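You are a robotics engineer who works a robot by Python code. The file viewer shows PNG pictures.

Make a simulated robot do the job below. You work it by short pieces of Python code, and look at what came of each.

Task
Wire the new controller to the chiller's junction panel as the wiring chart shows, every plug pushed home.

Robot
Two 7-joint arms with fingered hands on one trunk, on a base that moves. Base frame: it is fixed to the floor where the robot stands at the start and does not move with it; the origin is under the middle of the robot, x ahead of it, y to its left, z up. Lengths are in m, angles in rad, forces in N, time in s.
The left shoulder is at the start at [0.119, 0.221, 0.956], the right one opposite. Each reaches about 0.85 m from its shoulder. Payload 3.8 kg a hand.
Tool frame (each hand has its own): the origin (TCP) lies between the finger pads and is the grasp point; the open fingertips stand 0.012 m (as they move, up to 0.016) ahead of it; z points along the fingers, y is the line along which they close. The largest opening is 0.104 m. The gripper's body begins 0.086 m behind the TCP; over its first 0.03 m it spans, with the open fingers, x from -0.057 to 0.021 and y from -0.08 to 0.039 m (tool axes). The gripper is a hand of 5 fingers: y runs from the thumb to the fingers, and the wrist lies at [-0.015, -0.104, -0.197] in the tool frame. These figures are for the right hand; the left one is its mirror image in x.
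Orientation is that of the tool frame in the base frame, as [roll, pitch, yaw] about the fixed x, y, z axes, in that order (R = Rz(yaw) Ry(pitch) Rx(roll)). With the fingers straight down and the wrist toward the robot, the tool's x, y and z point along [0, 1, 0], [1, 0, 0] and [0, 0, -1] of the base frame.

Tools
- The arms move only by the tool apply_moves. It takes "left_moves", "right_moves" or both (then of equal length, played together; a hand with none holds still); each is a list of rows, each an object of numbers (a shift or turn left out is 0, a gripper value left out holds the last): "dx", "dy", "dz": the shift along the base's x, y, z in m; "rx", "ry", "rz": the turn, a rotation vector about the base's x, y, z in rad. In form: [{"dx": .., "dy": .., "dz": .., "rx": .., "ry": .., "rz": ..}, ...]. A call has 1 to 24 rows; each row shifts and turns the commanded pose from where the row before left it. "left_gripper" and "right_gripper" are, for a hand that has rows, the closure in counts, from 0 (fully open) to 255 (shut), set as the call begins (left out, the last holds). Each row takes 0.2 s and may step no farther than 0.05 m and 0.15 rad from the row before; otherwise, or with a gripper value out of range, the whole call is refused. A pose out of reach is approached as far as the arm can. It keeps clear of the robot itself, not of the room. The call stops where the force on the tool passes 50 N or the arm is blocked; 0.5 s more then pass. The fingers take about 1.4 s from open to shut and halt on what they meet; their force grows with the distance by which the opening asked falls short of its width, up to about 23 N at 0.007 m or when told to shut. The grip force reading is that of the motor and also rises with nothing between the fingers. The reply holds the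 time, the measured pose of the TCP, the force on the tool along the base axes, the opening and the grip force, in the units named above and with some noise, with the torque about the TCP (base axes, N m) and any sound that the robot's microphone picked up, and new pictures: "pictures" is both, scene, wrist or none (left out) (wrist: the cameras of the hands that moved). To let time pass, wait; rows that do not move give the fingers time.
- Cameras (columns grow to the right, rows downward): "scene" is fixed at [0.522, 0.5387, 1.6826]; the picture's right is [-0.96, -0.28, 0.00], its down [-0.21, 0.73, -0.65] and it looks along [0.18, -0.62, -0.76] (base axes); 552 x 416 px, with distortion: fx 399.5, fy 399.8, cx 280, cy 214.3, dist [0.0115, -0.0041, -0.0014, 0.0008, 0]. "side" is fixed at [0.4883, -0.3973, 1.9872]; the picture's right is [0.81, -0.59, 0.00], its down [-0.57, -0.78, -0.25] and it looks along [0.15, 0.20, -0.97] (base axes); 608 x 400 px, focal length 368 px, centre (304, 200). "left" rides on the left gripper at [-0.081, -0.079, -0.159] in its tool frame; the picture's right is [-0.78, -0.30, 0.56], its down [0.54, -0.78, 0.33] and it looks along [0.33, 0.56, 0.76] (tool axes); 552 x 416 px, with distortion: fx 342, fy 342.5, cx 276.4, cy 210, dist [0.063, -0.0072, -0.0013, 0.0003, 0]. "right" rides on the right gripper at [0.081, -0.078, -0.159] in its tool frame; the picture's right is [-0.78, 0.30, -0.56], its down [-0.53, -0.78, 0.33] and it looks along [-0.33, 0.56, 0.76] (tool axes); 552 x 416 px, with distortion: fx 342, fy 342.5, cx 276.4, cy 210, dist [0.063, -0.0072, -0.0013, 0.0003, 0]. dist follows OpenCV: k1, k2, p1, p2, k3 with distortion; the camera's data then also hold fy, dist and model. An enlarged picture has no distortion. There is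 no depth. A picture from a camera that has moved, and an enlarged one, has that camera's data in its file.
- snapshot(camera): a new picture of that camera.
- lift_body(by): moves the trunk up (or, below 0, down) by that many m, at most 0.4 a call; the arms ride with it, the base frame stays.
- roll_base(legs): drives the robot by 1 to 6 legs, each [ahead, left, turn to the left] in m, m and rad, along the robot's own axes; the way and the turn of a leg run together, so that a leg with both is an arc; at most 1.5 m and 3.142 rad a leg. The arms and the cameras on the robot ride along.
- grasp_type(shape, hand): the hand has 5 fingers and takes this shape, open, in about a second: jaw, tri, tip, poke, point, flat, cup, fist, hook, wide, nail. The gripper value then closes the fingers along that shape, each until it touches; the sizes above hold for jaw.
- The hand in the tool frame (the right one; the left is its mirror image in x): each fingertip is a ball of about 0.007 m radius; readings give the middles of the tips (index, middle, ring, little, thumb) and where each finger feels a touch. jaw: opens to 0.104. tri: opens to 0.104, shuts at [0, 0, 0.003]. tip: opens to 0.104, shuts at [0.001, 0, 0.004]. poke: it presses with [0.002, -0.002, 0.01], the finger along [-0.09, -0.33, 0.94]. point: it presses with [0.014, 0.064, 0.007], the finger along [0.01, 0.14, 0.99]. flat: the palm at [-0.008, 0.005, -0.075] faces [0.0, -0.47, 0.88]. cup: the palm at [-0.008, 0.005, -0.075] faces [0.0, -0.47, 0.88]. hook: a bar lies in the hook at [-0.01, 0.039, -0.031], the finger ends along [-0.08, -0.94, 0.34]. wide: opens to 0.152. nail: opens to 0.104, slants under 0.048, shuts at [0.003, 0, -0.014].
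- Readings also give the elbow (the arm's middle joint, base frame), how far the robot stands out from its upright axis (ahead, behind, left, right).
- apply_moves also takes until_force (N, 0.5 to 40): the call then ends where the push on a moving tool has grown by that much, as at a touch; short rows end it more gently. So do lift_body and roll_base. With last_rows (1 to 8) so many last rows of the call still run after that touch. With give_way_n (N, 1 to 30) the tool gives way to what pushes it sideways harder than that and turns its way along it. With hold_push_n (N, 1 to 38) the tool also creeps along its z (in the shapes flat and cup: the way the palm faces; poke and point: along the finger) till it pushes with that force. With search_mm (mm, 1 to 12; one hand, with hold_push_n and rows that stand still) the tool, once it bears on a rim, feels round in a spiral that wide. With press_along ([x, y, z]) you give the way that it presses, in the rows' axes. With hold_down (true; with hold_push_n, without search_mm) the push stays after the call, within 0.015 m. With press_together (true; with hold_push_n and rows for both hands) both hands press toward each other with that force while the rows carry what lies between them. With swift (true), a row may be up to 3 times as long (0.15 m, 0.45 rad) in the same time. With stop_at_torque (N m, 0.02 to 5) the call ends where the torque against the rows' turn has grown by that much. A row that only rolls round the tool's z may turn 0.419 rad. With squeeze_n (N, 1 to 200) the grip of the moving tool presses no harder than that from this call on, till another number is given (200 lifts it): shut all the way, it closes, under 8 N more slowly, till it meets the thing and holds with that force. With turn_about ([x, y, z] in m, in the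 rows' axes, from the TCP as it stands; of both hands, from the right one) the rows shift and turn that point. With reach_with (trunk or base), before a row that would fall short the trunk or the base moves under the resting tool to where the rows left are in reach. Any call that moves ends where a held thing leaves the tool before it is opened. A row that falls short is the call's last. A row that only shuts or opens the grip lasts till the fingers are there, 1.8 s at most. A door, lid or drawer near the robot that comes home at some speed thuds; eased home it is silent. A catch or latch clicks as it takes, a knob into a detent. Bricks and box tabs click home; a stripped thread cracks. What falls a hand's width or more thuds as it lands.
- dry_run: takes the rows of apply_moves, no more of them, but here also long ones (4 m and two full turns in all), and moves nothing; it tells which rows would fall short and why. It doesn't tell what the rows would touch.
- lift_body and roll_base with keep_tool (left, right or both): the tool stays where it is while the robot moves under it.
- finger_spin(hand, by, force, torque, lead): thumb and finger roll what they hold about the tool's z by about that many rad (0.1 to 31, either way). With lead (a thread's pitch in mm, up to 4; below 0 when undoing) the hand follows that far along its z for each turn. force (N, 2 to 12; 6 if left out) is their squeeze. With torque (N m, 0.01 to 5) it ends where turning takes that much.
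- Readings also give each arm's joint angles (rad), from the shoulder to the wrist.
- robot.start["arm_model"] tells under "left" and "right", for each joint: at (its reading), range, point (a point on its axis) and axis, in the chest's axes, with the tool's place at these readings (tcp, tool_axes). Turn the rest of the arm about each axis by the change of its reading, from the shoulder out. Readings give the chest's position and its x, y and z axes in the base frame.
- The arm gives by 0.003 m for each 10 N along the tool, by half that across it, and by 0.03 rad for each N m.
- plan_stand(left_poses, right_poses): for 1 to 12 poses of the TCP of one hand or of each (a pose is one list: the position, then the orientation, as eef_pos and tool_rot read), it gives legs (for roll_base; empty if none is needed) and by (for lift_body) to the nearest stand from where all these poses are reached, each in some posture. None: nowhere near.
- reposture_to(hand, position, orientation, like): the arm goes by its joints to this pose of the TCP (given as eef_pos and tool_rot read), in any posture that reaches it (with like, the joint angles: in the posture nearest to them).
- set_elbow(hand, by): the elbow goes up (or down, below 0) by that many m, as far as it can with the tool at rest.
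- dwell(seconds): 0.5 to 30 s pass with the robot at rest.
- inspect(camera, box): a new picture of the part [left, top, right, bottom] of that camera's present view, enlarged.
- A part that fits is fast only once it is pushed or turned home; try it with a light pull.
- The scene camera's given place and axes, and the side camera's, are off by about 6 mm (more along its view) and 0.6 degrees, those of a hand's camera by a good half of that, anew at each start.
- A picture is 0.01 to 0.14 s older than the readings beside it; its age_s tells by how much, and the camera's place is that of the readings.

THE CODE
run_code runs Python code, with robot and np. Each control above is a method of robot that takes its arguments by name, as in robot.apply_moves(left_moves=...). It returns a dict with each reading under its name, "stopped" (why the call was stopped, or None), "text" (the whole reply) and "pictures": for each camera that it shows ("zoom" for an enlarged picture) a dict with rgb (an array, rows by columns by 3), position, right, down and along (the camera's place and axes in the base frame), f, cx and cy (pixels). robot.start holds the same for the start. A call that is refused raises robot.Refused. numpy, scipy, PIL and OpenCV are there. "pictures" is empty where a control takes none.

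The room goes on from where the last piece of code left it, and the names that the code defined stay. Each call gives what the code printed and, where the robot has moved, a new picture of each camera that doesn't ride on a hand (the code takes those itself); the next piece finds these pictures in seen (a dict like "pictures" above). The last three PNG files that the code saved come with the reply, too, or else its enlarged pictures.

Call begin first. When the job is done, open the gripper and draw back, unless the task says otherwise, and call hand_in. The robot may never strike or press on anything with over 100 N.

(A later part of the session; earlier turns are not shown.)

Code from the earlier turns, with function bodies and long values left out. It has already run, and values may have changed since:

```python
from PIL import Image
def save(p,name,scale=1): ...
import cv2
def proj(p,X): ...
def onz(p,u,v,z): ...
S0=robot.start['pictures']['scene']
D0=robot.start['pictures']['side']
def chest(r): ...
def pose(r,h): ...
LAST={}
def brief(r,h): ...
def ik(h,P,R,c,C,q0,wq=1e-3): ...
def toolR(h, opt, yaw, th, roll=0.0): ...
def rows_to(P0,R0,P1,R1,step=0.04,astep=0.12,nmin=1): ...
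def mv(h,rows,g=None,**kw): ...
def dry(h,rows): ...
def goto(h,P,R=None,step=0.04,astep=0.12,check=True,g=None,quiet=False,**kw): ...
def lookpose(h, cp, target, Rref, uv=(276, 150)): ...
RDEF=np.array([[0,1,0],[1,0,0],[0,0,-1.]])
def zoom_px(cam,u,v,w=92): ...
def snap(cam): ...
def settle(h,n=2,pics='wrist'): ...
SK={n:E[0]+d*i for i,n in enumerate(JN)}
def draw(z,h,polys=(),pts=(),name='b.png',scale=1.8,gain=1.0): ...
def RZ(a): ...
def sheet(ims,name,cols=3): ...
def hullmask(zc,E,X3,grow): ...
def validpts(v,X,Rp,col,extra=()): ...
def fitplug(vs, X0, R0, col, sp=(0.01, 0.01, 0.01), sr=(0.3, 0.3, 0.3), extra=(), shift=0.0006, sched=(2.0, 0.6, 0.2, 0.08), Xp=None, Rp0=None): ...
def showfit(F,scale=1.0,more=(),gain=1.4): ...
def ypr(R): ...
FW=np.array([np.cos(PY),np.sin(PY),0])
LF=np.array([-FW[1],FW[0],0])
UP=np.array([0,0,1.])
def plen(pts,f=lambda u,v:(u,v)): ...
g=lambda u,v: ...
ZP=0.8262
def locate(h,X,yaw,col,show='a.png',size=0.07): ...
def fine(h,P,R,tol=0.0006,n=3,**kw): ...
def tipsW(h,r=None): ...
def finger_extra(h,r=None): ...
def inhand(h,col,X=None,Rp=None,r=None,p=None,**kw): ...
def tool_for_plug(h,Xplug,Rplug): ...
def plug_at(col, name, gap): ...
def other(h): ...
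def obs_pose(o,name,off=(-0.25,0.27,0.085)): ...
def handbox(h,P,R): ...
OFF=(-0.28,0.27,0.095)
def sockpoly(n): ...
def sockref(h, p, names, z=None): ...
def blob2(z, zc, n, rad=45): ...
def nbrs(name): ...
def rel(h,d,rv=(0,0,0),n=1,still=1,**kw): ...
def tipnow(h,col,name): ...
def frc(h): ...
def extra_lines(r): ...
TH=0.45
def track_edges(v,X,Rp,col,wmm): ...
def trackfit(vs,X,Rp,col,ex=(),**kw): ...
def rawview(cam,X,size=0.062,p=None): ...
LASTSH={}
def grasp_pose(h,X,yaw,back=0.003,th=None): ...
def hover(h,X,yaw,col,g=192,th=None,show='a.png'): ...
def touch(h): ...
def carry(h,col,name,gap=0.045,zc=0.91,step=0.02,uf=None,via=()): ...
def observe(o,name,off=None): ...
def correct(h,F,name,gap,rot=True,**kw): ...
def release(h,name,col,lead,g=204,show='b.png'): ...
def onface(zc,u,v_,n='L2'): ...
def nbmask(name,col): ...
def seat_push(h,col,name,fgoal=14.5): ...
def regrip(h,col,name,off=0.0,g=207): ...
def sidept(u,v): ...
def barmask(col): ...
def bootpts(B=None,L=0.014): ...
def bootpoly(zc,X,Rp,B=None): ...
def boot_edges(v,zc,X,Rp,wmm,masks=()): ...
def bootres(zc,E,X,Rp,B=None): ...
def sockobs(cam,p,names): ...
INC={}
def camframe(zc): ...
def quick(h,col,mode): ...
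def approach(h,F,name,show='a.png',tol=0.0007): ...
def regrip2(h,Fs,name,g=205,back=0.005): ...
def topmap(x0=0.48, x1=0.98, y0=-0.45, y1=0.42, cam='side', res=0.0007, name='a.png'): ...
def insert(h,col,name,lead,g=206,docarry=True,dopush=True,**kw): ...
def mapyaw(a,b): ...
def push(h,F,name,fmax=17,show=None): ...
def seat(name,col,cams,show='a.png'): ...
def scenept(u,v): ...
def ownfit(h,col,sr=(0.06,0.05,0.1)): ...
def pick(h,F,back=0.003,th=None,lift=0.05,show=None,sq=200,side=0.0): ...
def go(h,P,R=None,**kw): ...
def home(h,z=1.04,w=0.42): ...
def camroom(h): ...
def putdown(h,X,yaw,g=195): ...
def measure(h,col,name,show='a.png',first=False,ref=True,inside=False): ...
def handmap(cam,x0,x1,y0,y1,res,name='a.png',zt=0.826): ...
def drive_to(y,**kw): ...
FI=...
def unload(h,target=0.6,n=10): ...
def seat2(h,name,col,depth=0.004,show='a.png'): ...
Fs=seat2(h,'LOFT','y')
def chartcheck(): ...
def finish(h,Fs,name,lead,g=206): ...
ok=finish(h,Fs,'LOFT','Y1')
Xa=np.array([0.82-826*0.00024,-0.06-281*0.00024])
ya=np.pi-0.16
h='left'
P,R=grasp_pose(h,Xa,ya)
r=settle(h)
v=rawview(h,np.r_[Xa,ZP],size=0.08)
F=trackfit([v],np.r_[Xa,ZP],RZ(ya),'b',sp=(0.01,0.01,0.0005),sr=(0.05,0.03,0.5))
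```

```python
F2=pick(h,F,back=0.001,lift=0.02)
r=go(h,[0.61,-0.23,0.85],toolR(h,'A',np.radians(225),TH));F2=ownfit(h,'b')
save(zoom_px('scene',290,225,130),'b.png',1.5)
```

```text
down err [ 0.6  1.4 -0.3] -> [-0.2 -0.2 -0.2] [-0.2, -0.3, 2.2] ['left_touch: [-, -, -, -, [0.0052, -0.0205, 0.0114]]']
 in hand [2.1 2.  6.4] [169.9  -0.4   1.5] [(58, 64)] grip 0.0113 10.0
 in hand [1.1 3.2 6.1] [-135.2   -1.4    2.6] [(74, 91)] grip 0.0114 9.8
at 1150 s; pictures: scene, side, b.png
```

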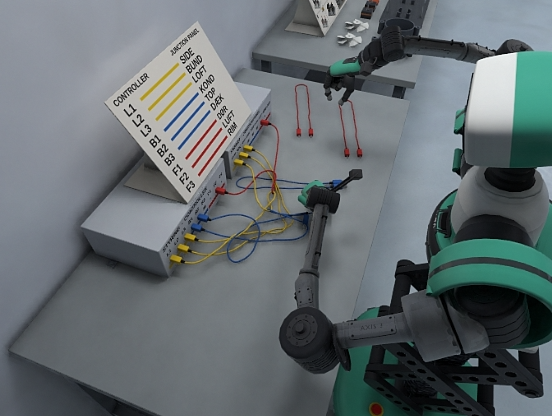

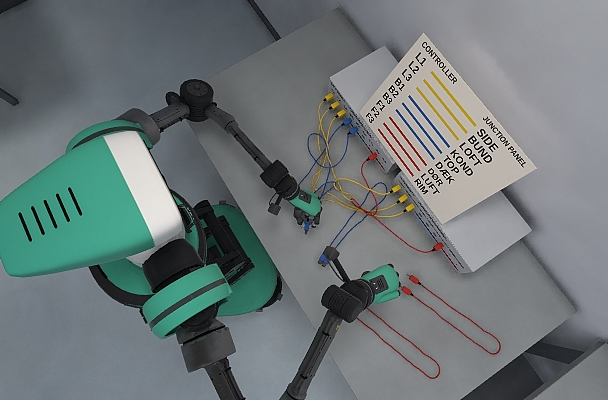

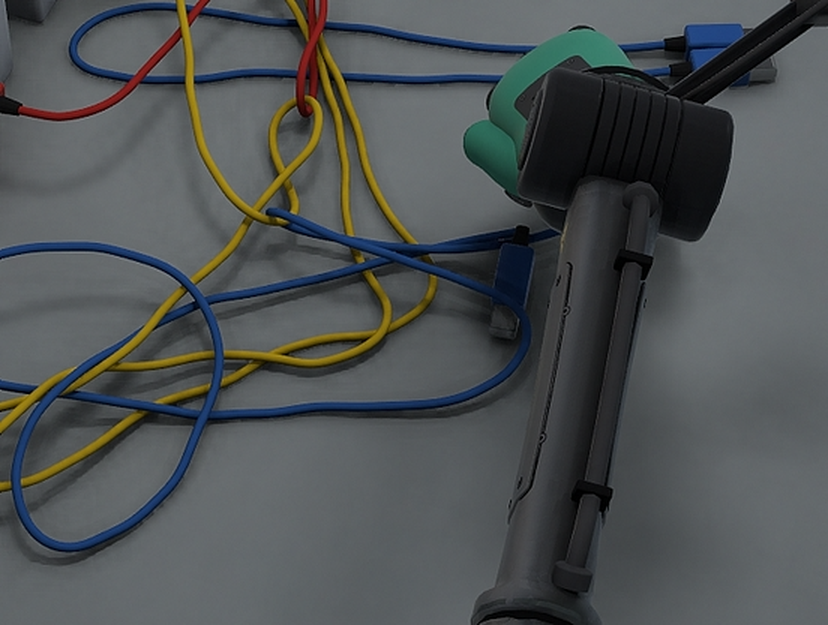

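```python
r=go(h,[0.575,-0.255,0.85],toolR(h,'A',np.radians(220),TH));F2=ownfit(h,'b')
putdown(h,[0.572,-0.258],np.radians(220),g=195)
P,R=lookpose('left',np.array([0.60,-0.28,1.10]),[0.66,-0.20,0.83],RZ(-0.3)@RDEF,uv=(400,200));r=go(h,P,R,step=0.03,astep=0.12);r=settle(h)
handmap('left',0.53,0.82,-0.33,-0.08,0.0003,zt=0.828)
```

```text
in hand [2.3 2.2 6.2] [-143.1   -2.8    2.8] [(62, 84)] grip 0.0122 10.1
at 1169 s; pictures: scene, side, a.png
```

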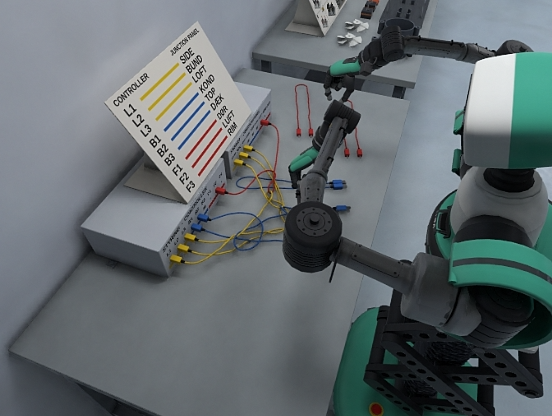

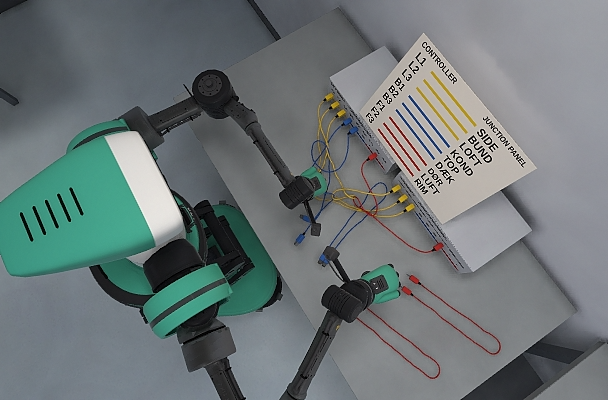

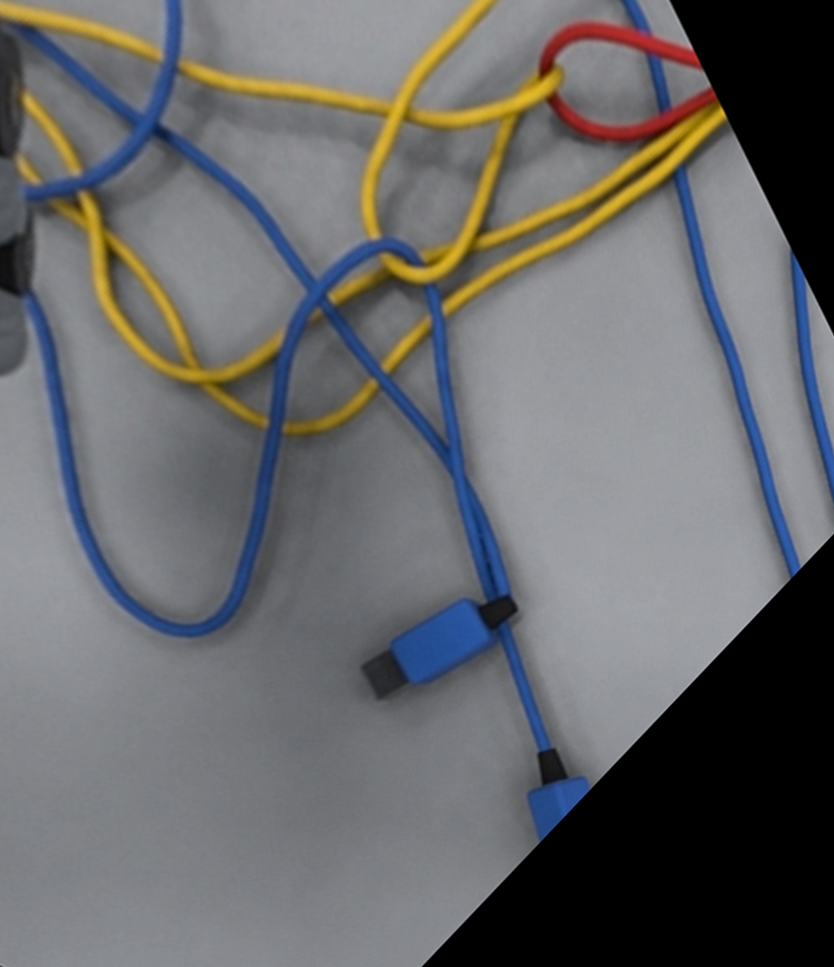

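```python
Xa=np.array([0.82-640*0.0003,-0.08-441*0.0003]);ya=np.radians(117);print(Xa)
r=home('left',w=0.4);r=drive_to(-0.12)
h='right';F=hover(h,Xa,ya,'b',show='c.png')
F=trackfit(F['vs'],F['X'],F['R'],'b',sp=(0.01,0.01,0.001),sr=(0.1,0.05,0.3));print(F['X'],np.degrees(ypr(F['R'])),F['inl'])
F2=pick(h,F,back=0.004,lift=0.04)
r=go(h,[0.67,-0.30,0.89],toolR(h,'A',np.radians(70),TH),until_force=3);r=go(h,[0.76,-0.39,0.90],toolR(h,'A',np.radians(15),TH),until_force=3);F2=ownfit(h,'b')
r=mv(h,[{},{},{}]);print(frc(h));save(zoom_px('scene',265,205,190),'b.png',1.5)
```

```text
[ 0.628  -0.2123]
base [0.225, -0.1246, -0.059] None []
plug [ 0.6278 -0.2127  0.8268] ypr [2.1072 0.0052 0.0151] [(166, 194)]
[ 0.6278 -0.2129  0.8272] [119.5854   4.1246   1.358 ] [(186, 204)]
 down err [-1.6  0.3  1.5] -> [-0.  -0.7 -0.2] [0.2, -0.4, 1.6] ['right_touch: [[-0.0054, 0.0218, 0.0111], -, -, -, [-0.0056, -0.023, 0.0117]]']
 in hand [ 1.5 -1.2  6.4] [124.1  -1.7   1.2] [(79, 88)] grip 0.0105 10.6
 in hand [ 2.4 -0.2  6.4] [17.5 -3.   1. ] [(89, 104)] grip 0.0107 10.2
[-0.6804 -0.3421 -0.3   ]
at 1201 s; pictures: scene, side, c.png, b.png
```

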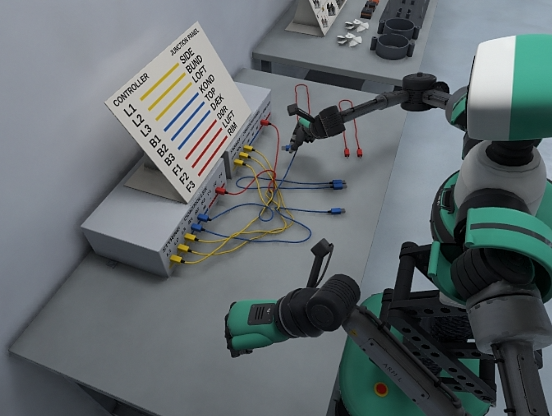

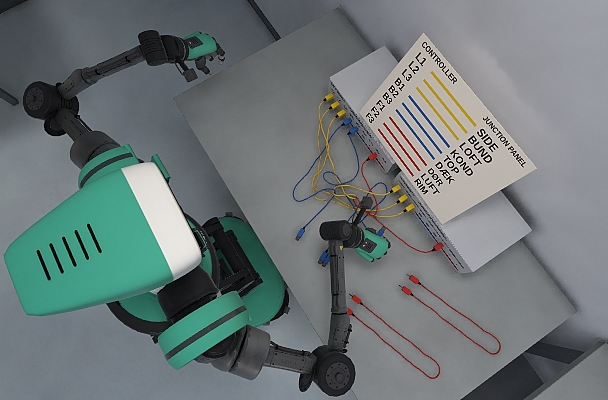

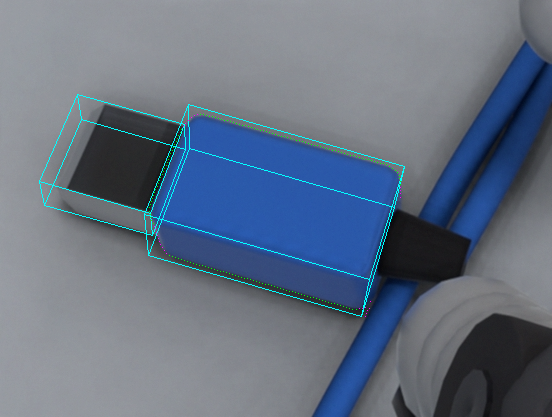

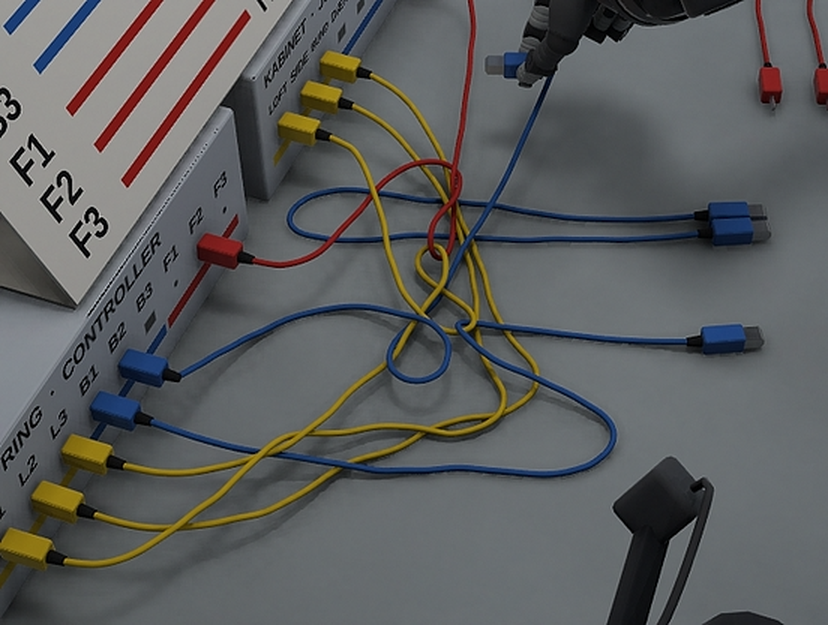

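```python
def theta(h): P,R=pose(LAST,h);return float(np.arcsin(R[:,2]@FW))
def insert(h,col,name,lead,g=206,docarry=True,dopush=True,**kw):
    if docarry: carry(h,col,name,gap=0.05,**kw)
    observe(other(h),name);LASTSH.clear()
    F=measure(h,col,name,show=None,first=True)
    if theta(h)+F['ang'][1]<0.27: print('plug has pivoted; tilt would be',theta(h)+F['ang'][1]);globals()['FI']=F;return False
    F=approach(h,F,name);globals()['FI']=F;print('tilt',round(theta(h),2),'camera room',camroom(h))
    if np.linalg.norm(F['tip'][1:])>0.0012 or F['inl'][-1][0]<0.75*F['inl'][-1][1] or theta(h)<0.25: print('NOT aligned');return False
    if not dopush: return False
    ok=push(h,F,name,fmax=19 if col=='r' else 17)
    if ok: release(h,name,col,lead,g=g)
    else: globals()['FI']=measure(h,col,name,first=True,show='b.png',inside=True)
    return ok
carry(h,'b','TOP',gap=0.03,zc=0.895,step=0.01,uf=3);r=mv(h,[{},{},{},{}]);print(frc(h))
save(zoom_px('scene',255,190,130),'c.png',1.2);F2=ownfit(h,'b',sr=(0.1,0.1,0.1))
ok=insert(h,'b','TOP','BA',docarry=False,dopush=False)
```

```text
t=1207.0 right pos=[0.8477, -0.4464, 0.8759] rot=[3.123, -0.402, -0.099] F=[0.9, -0.2, 0.0] gap=0.0096 ff=10.4 stop=None ['right_touch: [[0.0011, 0.006, 0.0043], -, -, -, [0.0013, -0.0092, 0.004]]']
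[-0.381  -0.3238  0.6   ]
 in hand [ 3.2 -1.7  7.6] [-2.5 -2.3  0.6] [(102, 103)] grip 0.0107 10.3
t=1212.1 left pos=[0.7864, -0.2035, 0.9359] rot=[2.458, -0.055, 0.631] F=[-0.2, 0.2, 0.1] gap=0.0247 ff=0.0 stop=None ['right_touch: [[0.0013, 0.0064, 0.0038], -, -, -, [0.0019, -0.0086, 0.0029]]']
   err 0.0047 0.0036 q [1.497, 0.754, -1.623, 1.881, 0.127, -0.295, 1.215] elbow [0.5304, 0.259, 1.0771]
  tip [-29.3   1.3   0.2] ypr [-1.   1.4  0.3] [(48, 63), (34, 62), (92, 103)] inh [ 2.7 -1.8  6.8] 3 2
  tip [-25.1  -0.1  -0.3] ypr [-0.3  0.2 -0.1] [(46, 60), (31, 55), (90, 102)] inh [ 3.5 -2.2  6.5] 3 2
  tip [-11.1   1.2  -0.1] ypr [-0.7  0.1 -0.2] [(42, 58), (33, 51), (72, 72)] inh [ 2.4 -2.   7.4] 3 2
  tip [-5.3 -0.7  0.5] ypr [-1.   0.3 -0.2] [(42, 57), (32, 34), (73, 73)] inh [ 3.4 -1.4  5.8] 2 1
  tip [-3.4 -0.5 -0.7] ypr [-1.1  0.5 -0.5] [(42, 57), (34, 34), (68, 68)] inh [ 2.8 -1.   6.6] 2 1
  tip [-1.6  0.2 -0. ] ypr [-1.   0.5 -0.6] [(42, 57), (32, 33), (71, 71)] inh [ 2.3 -1.9  7.7] 2 1
tilt 0.43 camera room 0.068
at 1221 s; pictures: scene, side, c.png, a.png
```

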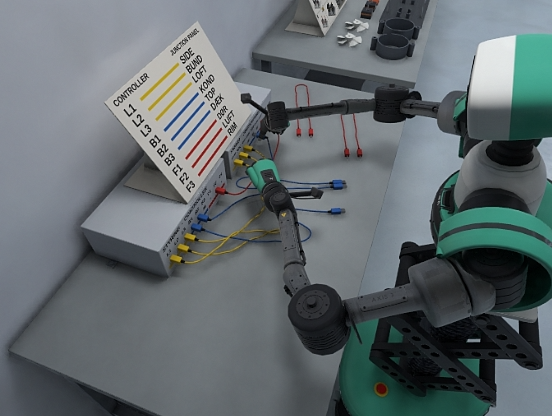

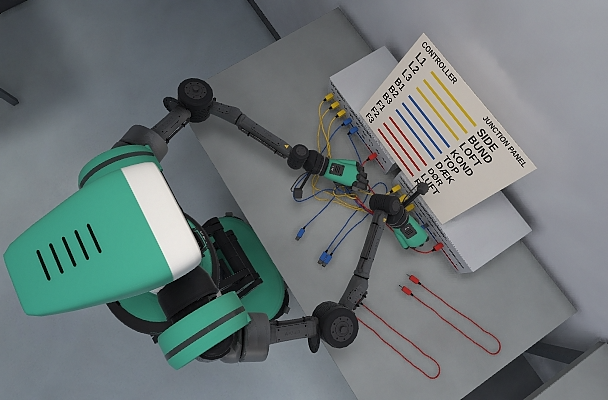

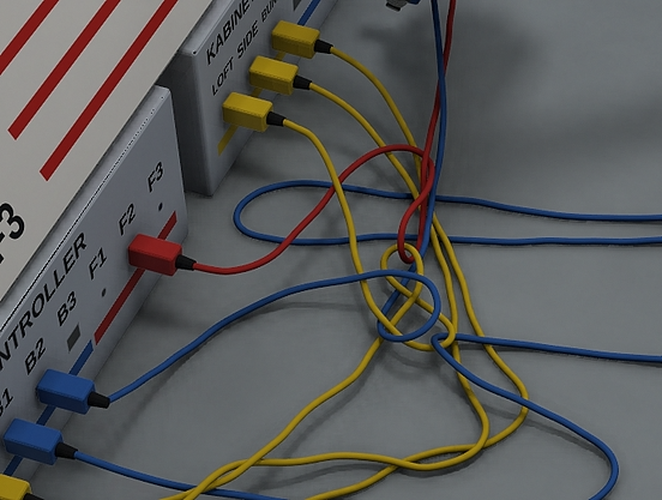

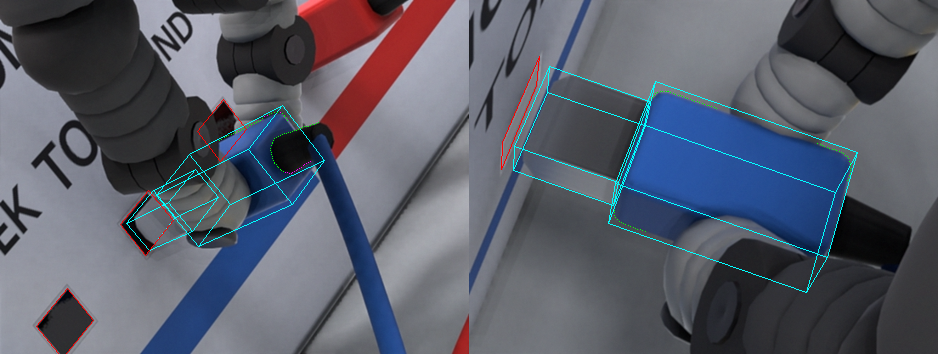

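```python
ok=push(h,FI,'TOP')
if ok:
    release(h,'TOP','b','BA',g=204);r=home('right');r=home('left')
    h='left';F=hover(h,sidept(300,234),np.radians(200),'b',show='c.png')
else: FI=measure(h,'b','TOP',first=True)
```

```text
tip [ 4.5 -0.4 -0.2] ypr [-5.3  0.8 -0.4] [(40, 49), (34, 36), (69, 69)] inh [ 1.8 -2.4  6. ] 0 1
push 0.3:-1 | 1.3:1 | 2.8:1 | 6.5:1 | sq | 4.9:3 | 7.6:5 | 9.0:5 | 10.5:7 | 12.0:10 | 12.5:12 | 14.9:10 ['heard: snap'] | 15.9:12 | 16.2:13 | 16.0:16 grip 0.0079 23.4
 unload [-11.1, -5.1, -2.3, -0.9, 0.1]
 open 0.0204 [ 0.3 -0.2 -0.1] [] []
seat TOP off (fwd,left,up) mm [ 0.35 -0.14 -0.06] ang [0.1 0.1 1.5] [(218, 226)]
plug [ 0.5851 -0.2365  0.8264] ypr [-2.7608  0.0033 -0.0051] [(170, 209)]
at 1261 s; pictures: scene, side, b.png, c.png
```

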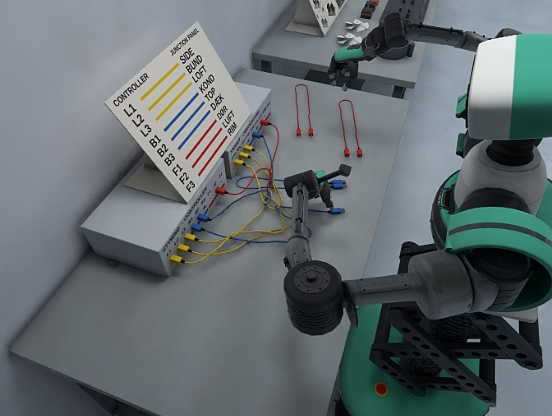

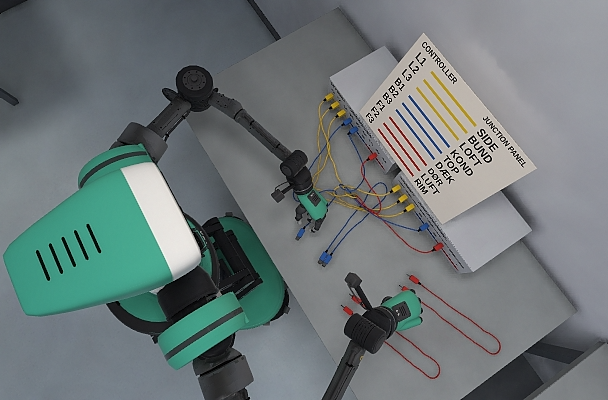

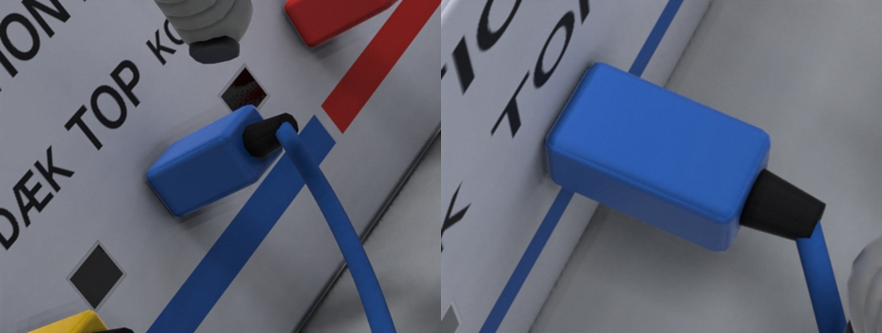

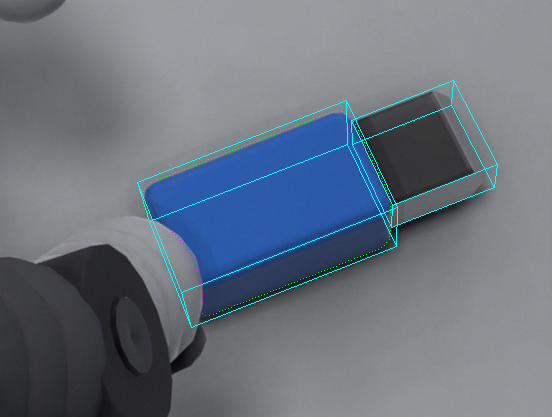

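```python
print(onz(S0,415,88,0.8),onz(S0,395,45,0.87),onz(S0,252,55,0.8))
F2=pick(h,F,back=0.004,lift=0.04)
r=go(h,[0.64,-0.26,0.91],toolR(h,'A',np.radians(255),TH),until_force=3)
r=home('right',w=0.2)
r=drive_to(-0.45,keep_tool='left');print(r['left_eef_pos'],r['right_eef_pos'],r['right_elbow'])
r=go(h,[0.74,-0.38,0.91],toolR(h,'A',np.radians(320),TH),until_force=3);F2=ownfit(h,'b')
r=drive_to(-0.57,keep_tool='left');print(r['right_eef_pos'],r['right_elbow'])
r=mv(h,[{},{},{}]);print(frc(h));save(zoom_px('scene',265,205,190),'b.png',1.5)
```

```text
[ 0.4083 -0.968   0.8   ] [ 0.5211 -1.1533  0.87  ] [ 1.1136 -1.0333  0.8   ]
 down err [-2.  -0.5  0.3] -> [0.8 0.9 0.4] [0.7, 0.4, 2.3] ['left_touch: [[0.0044, 0.021, 0.0122], -, -, -, [0.0048, -0.023, 0.0122]]']
 in hand [-2.1 -0.6  7.7] [-164.5    0.2   -0.1] [(67, 67)] grip 0.0068 10.8
base [0.2064, -0.4551, -0.048] None []
[0.6389, -0.2604, 0.908] [0.645, -0.6492, 1.0382] [0.3867, -0.9432, 1.111]
 in hand [-2.7 -2.   8.6] [-40.8  -2.2  -0.1] [(76, 95)] grip 0.0069 10.1
base [0.1984, -0.5675, -0.058] None []
[0.6345, -0.7722, 1.0383] [0.3726, -1.0569, 1.112]
[ 0.1425 -0.6926 -0.1   ]
at 1296 s; pictures: scene, side, b.png
```

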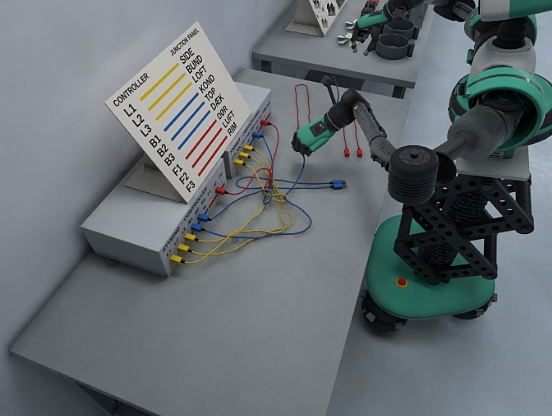

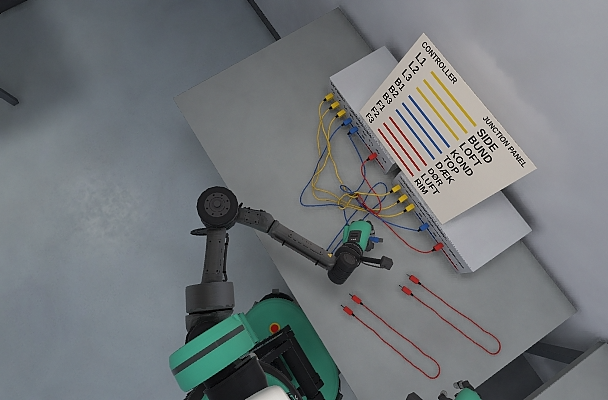

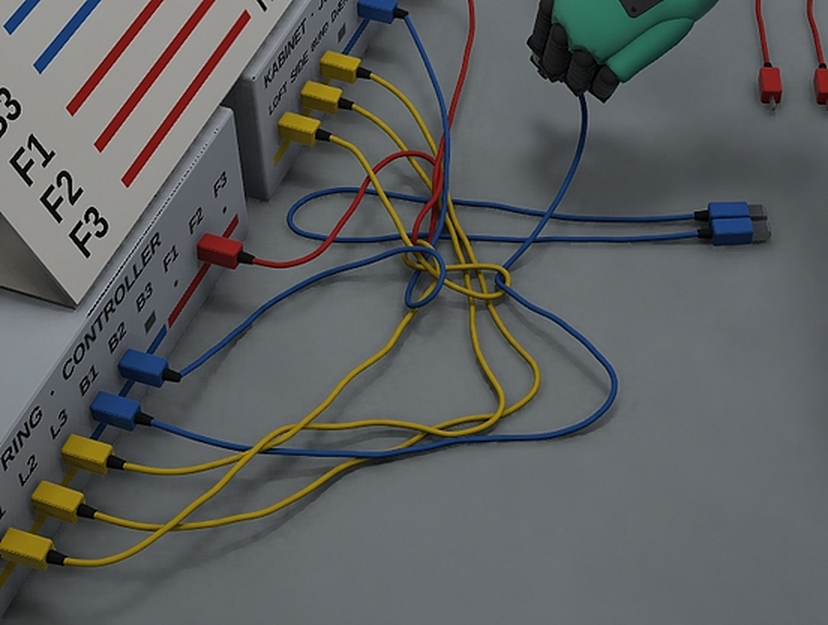

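```python
carry(h,'b','KOND',gap=0.04,zc=0.90,step=0.01,uf=3);r=mv(h,[{},{},{},{}]);print(frc(h))
F2=ownfit(h,'b',sr=(0.1,0.1,0.1))
Po,Ro=obs_pose('right','KOND',OFF);c,C=chest(LAST);print(Po,ik('right',Po,Ro,c,C,LAST['right_joint angles']))
ok=insert(h,'b','KOND','BB',docarry=False,dopush=False);print(LAST['right_elbow'])
```

```text
t=1304.3 left pos=[0.8338, -0.4789, 0.8749] rot=[-3.141, 0.413, 3.1] F=[-0.5, -0.1, 0.7] gap=0.0076 ff=9.9 stop=None ['left_touch: [[-0.0026, 0.0058, 0.0038], -, -, -, [-0.0017, -0.0093, 0.0027]]']
[ 0.1242 -0.3932 -0.5   ]
 in hand [-3.5 -0.8  8.3] [-2.2 -7.  -5.3] [(82, 98)] grip 0.0063 10.2
[ 0.7852 -0.68    0.8959] (array([ 1.5081,  0.9661, -1.7386,  1.7551,  0.9352,  0.0779,  0.3787]), np.float64(2.591816494836423e-05), array([ 0.4086, -1.0309,  1.0908]), np.float64(0.7581272561855756))
  tip [-40.7  -0.9   5.4] ypr [-2.1 -9.  -2.7] [(64, 79), (26, 26), (89, 99)] inh [-4.3 -2.2  6.7] 1 1
plug has pivoted; tilt would be 0.2558181496655797
[0.3885, -1.0254, 1.0384]
at 1310 s; pictures: scene, side, 2382_zoom.png, 2383_zoom.png, 2384_zoom.png
```

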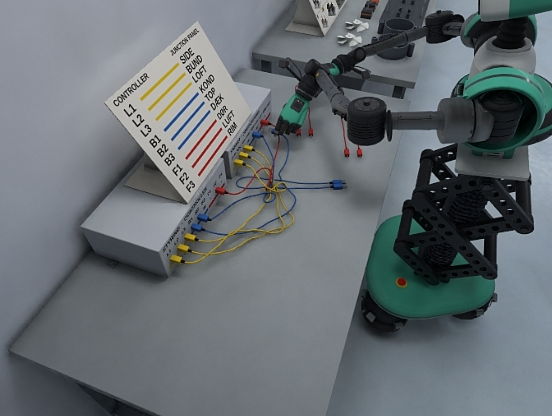

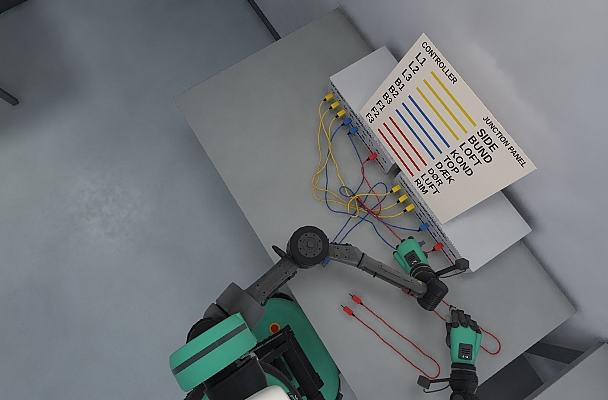

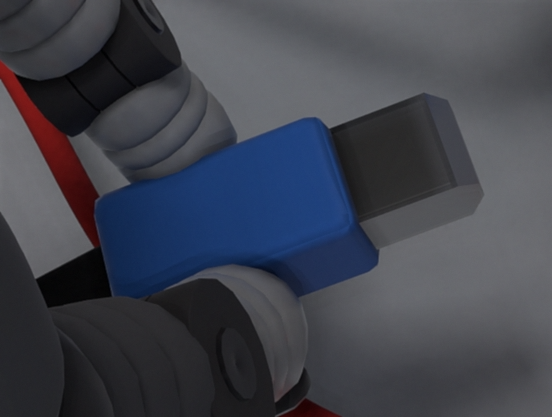

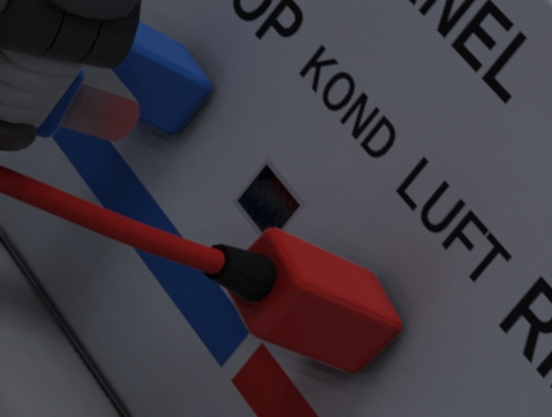

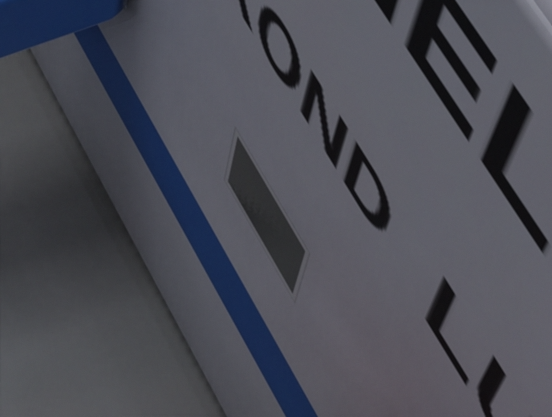

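```python
F=approach(h,FI,'KOND');print('tilt',theta(h))
if np.linalg.norm(F['tip'][1:])<0.001 and theta(h)>0.17 and np.abs(F['ang']).max()<0.06:
    ok=push(h,F,'KOND')
    if ok: release(h,'KOND','b','BB',g=207)
    else: FI=measure(h,'b','KOND',first=True,inside=True,show='b.png')
```

```text
tip [-25.5  -0.4   0.1] ypr [ 1.  -0.6 -0.4] [(48, 71), (20, 30), (94, 102)] inh [-3.4 -3.2  7.9] 1 1
  tip [-10.5   0.9   0.2] ypr [ 1.1 -0.5 -0.1] [(57, 67), (0, 8), (97, 99)] inh [-3.  -3.   6.1] 0 1
  tip [-4.5  0.5 -0.3] ypr [ 1.3 -0.6  0.1] [(58, 64), (0, 0), (97, 101)] inh [-3.9 -1.5  7.5] 0 0
tilt 0.24934432934505918
  tip [ 4.1 -0.3 -0.1] ypr [-1.4  0.3  0.2] [(62, 64), (0, 1), (20, 37)] inh [-3.9 -1.1  7.2] 0 0
push -1.0:-0 | -0.2:1 | 2.0:-0 | 2.7:3 | 4.7:5 | 4.9:9 | 6.2:14(3,0) | 11.9:5(4,0) | 11.8:8(3,1) | 12.0:14 | 16.8:0 | 19.5:1 grip 0.0 11.9
  tip [19.6  2.1  0.5] ypr [ 6.  -1.4 -0.4] [(0, 0), (0, 0), (6, 11)] inh [-3.8 -3.6  6.9] 0 0
at 1333 s; pictures: scene, side, a.png, b.png
```

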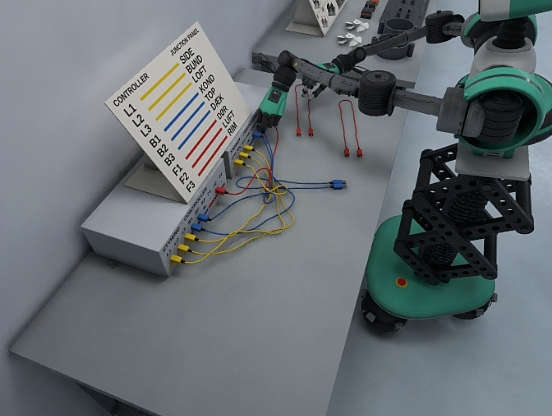

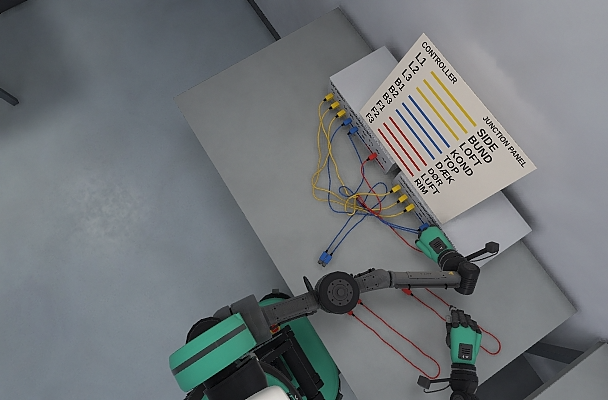

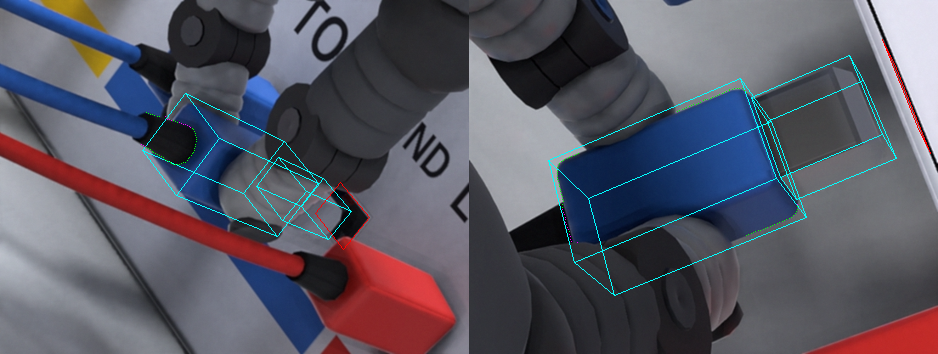

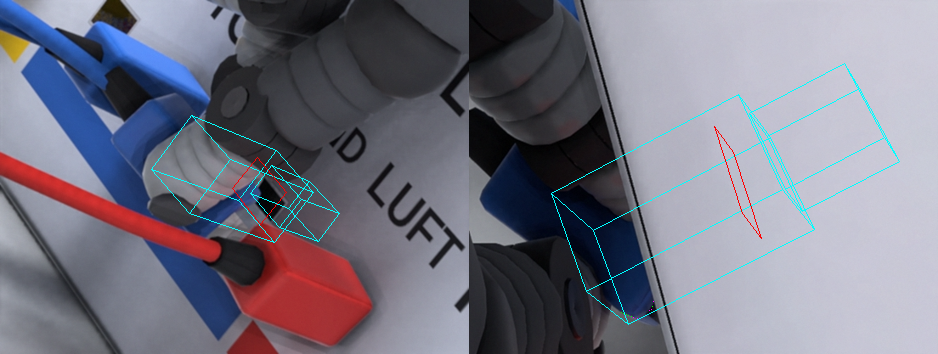

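```python
brief(LAST,h);print(LAST['left_fingertips'],tipsW(h)[[0,4]],SK['KOND'])
v=rawview('right',SK['KOND']-0.025*FW,size=0.075);draw(v['z'],None,name='a.png',scale=1.6,gain=1.6)
q=proj(S0,SK['KOND']-0.025*FW)[0];draw(zoom_px('scene',q[0],q[1],92),None,name='b.png',scale=1.6,gain=1.5)
```

```text
t=1332.6 left pos=[0.8951, -0.4827, 0.8754] rot=[3.087, 0.252, 3.118] F=[-2.6, 0.3, -1.2] gap=0.0 ff=10.4 stop=None ['left_touch: [[-0.007, -0.0019, 0.0007], -, -, -, [0.0082, -0.0046, -0.0012]]']
[[-0.009, -0.0016, 0.0034], [0.008, -0.0015, -0.059], [0.0253, -0.0038, -0.0656], [0.0369, -0.0049, -0.0714], [0.0127, -0.0056, -0.0002]] [[ 0.9046 -0.4843  0.8743]
 [ 0.8827 -0.488   0.8721]] [ 0.9087 -0.4857  0.8697]
at 1333 s; pictures: a.png, b.png
```

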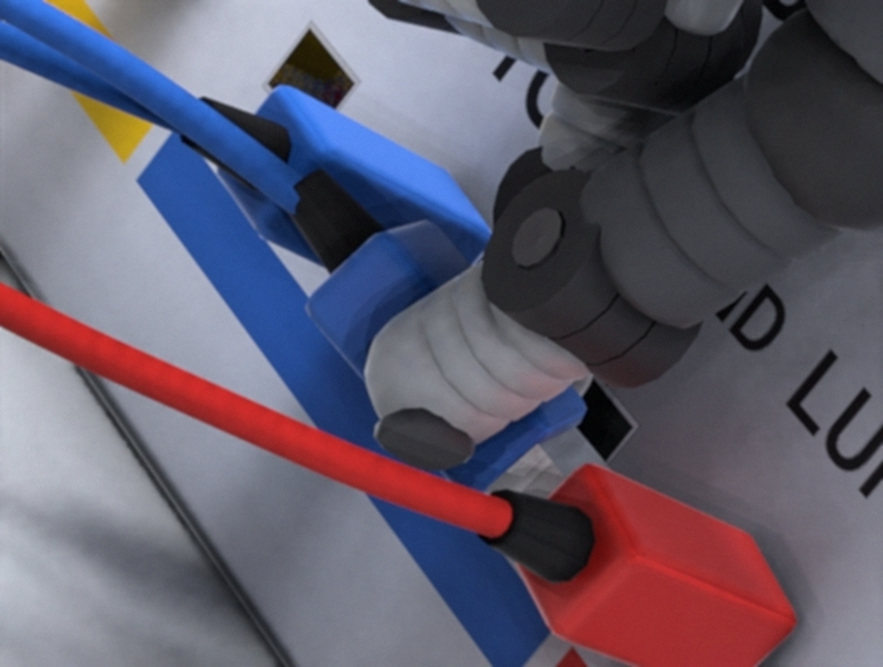

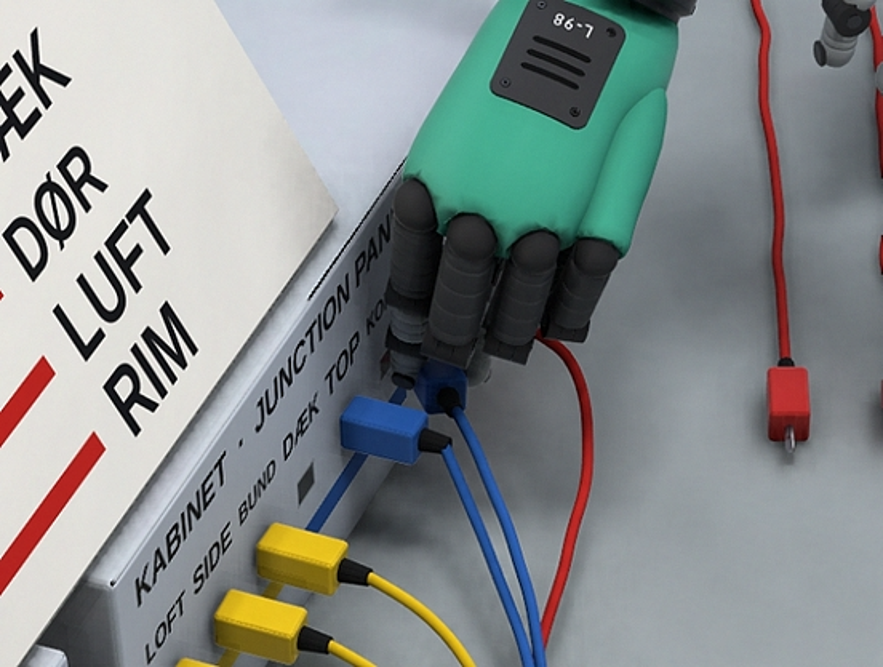

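```python
print(pose(LAST,'left'))
print(pose(LAST,'right'))
print({k:np.round(v,4) for k,v in SK.items()})
```

```text
(array([ 0.8951, -0.4827,  0.8754]), array([[-0.9681,  0.01  ,  0.2502],
       [ 0.0228,  0.9986,  0.0487],
       [-0.2493,  0.0528, -0.967 ]]))
(array([ 0.7862, -0.6791,  0.8962]), array([[-0.7283,  0.508 ,  0.46  ],
       [ 0.6834,  0.5883,  0.4324],
       [-0.051 ,  0.6292, -0.7756]]))
{'LOFT': array([ 0.9197, -0.3056,  0.8697]), 'SIDE': array([ 0.9175, -0.3417,  0.8697]), 'BUND': array([ 0.9153, -0.3777,  0.8697]), 'DAEK': array([ 0.9131, -0.4137,  0.8697]), 'TOP': array([ 0.9109, -0.4497,  0.8697]), 'KOND': array([ 0.9087, -0.4857,  0.8697]), 'LUFT': array([ 0.9065, -0.5218,  0.8697]), 'RIM': array([ 0.9044, -0.5578,  0.8697]), 'DOR': array([ 0.9022, -0.5938,  0.8697]), 'L1': array([0.9428, 0.0735, 0.8697]), 'L2': array([0.9406, 0.0375, 0.8697]), 'L3': array([0.9384, 0.0014, 0.8697]), 'B1': array([ 0.9362, -0.0346,  0.8697]), 'B2': array([ 0.9339, -0.0707,  0.8697]), 'B3': array([ 0.9317, -0.1067,  0.8697]), 'F1': array([ 0.9295, -0.1428,  0.8697]), 'F2': array([ 0.9273, -0.1789,  0.8697]), 'F3': array([ 0.9251, -0.2149,  0.8697])}
at 1333 s; pictures: none, as the robot has not moved
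```

```python
X=np.array([0.895,-0.49,0.868])
def two(X,size=0.12,name='a.png',cams=('left','right'),scale=1.0):
    ims=[]
    for c in cams:
        v=rawview(c,X,size=size);ims.append(Image.fromarray(np.clip(np.asarray(v['z']['rgb'])*1.25,0,255).astype('uint8')))
    sheet(ims,name)
two(X,0.13,'a.png')
print(frc('left'),touch('left'),LAST['left_finger_gap'],LAST['left_finger_force'])
topmap(0.48,0.98,-0.75,-0.15,res=0.0007,name='b.png')
```

```text
[-2.6135  0.1409 -1.2   ] ['left_touch: [[-0.007, -0.0019, 0.0007], -, -, -, [0.0082, -0.0046, -0.0012]]'] 0.0 10.4
at 1333 s; pictures: a.png, b.png
```

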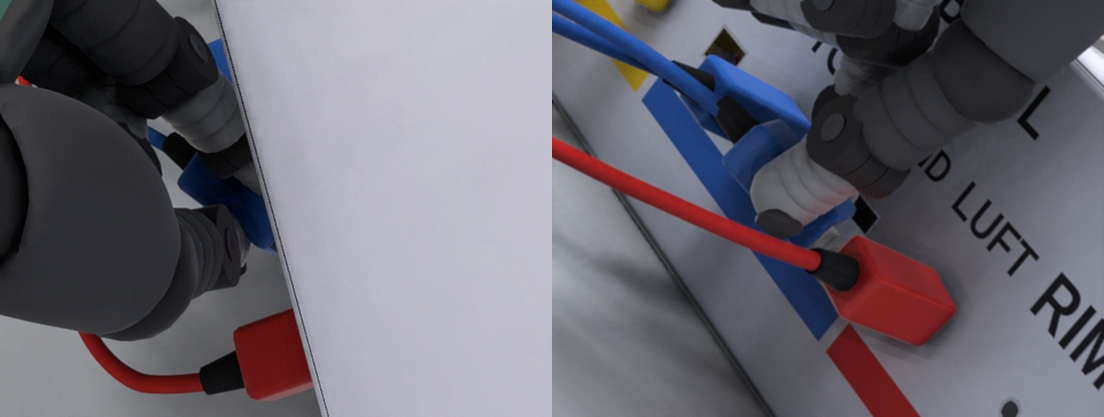

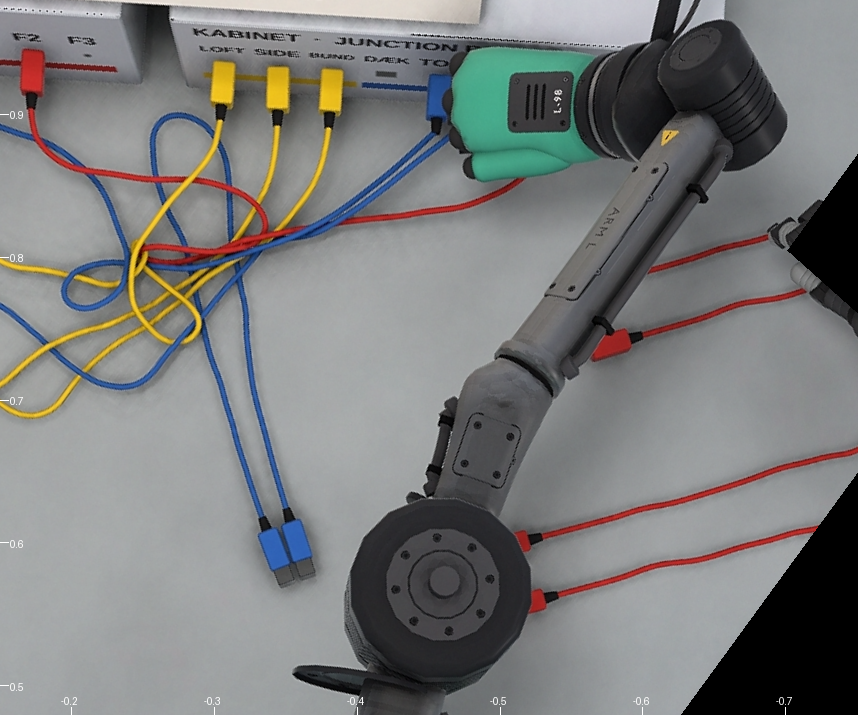

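```python
h='left'
r=rel(h,-0.012*FW+0.002*LF,n=6,still=2,until_force=5);brief(r,h);print(touch(h))
if not r['stopped']:
    r=rel(h,-0.008*FW+0.012*UP,n=6,still=2,until_force=5);brief(r,h);print(touch(h))
two(pose(LAST,h)[0]+[0,-0.005,-0.005],0.13,'a.png')
```

```text
t=1335.6 left pos=[0.8836, -0.4819, 0.8759] rot=[3.087, 0.253, 3.119] F=[0.8, 0.3, -0.8] gap=0.0 ff=10.0 stop=None ['left_touch: [[0.0011, 0.0055, 0.0072], -, -, -, [0.0106, -0.0059, 0.0026]]']
['left_touch: [[0.0011, 0.0055, 0.0072], -, -, -, [0.0106, -0.0059, 0.0026]]']
t=1337.7 left pos=[0.876, -0.4823, 0.8874] rot=[3.086, 0.252, 3.12] F=[0.2, 0.2, -0.7] gap=0.0 ff=10.5 stop=None ['left_touch: [[0.0018, 0.0039, 0.0082], -, -, -, [0.0109, -0.0072, 0.0033]]']
['left_touch: [[0.0018, 0.0039, 0.0082], -, -, -, [0.0109, -0.0072, 0.0033]]']
at 1338 s; pictures: scene, side, a.png
```

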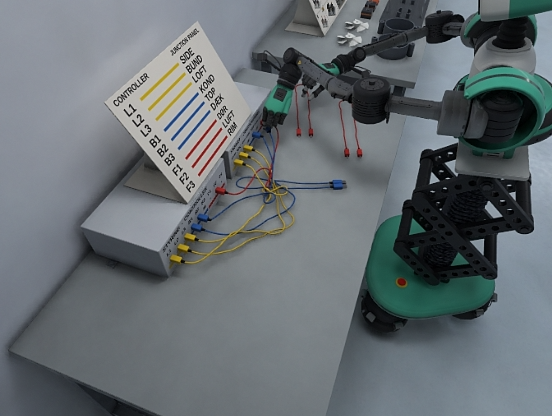

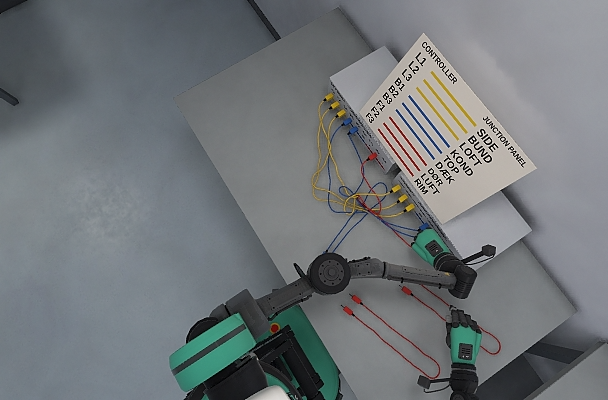

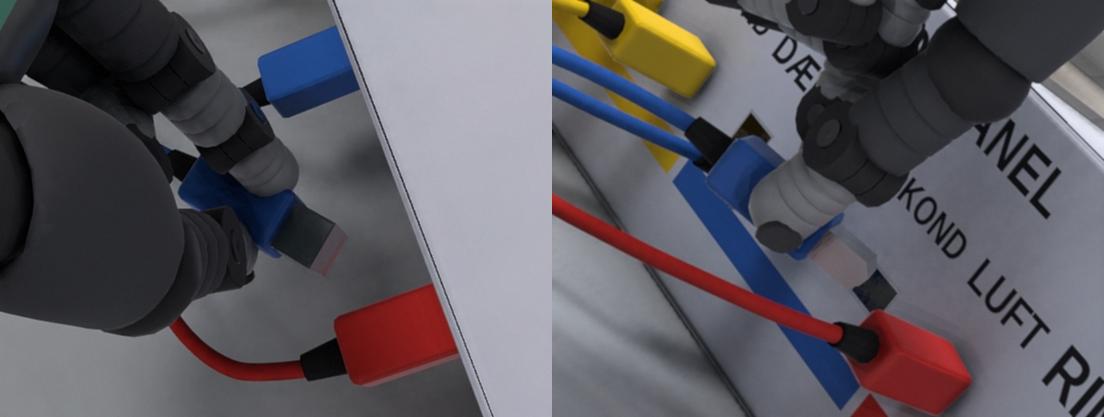

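```python
P,R=pose(LAST,h)
r=goto(h,[0.84,-0.47,0.89],R,step=0.008,quiet=True,until_force=5)
r=goto(h,[0.765,-0.44,0.88],RZ(0.2)@R,step=0.01,quiet=True)
r=goto(h,[0.765,-0.44,0.85],None,step=0.008,quiet=True);brief(r,h)
two(pose(LAST,h)[0]+[0,-0.005,-0.005],0.13,'a.png')
```

```text
t=1343.2 left pos=[0.7653, -0.4402, 0.8524] rot=[3.087, 0.252, -2.963] F=[-0.4, 0.4, -0.2] gap=0.0 ff=10.3 stop=None ['left_touch: [[0.0014, 0.0028, 0.0078], -, -, -, [0.012, -0.0062, 0.0031]]']
at 1343 s; pictures: scene, side, a.png
```

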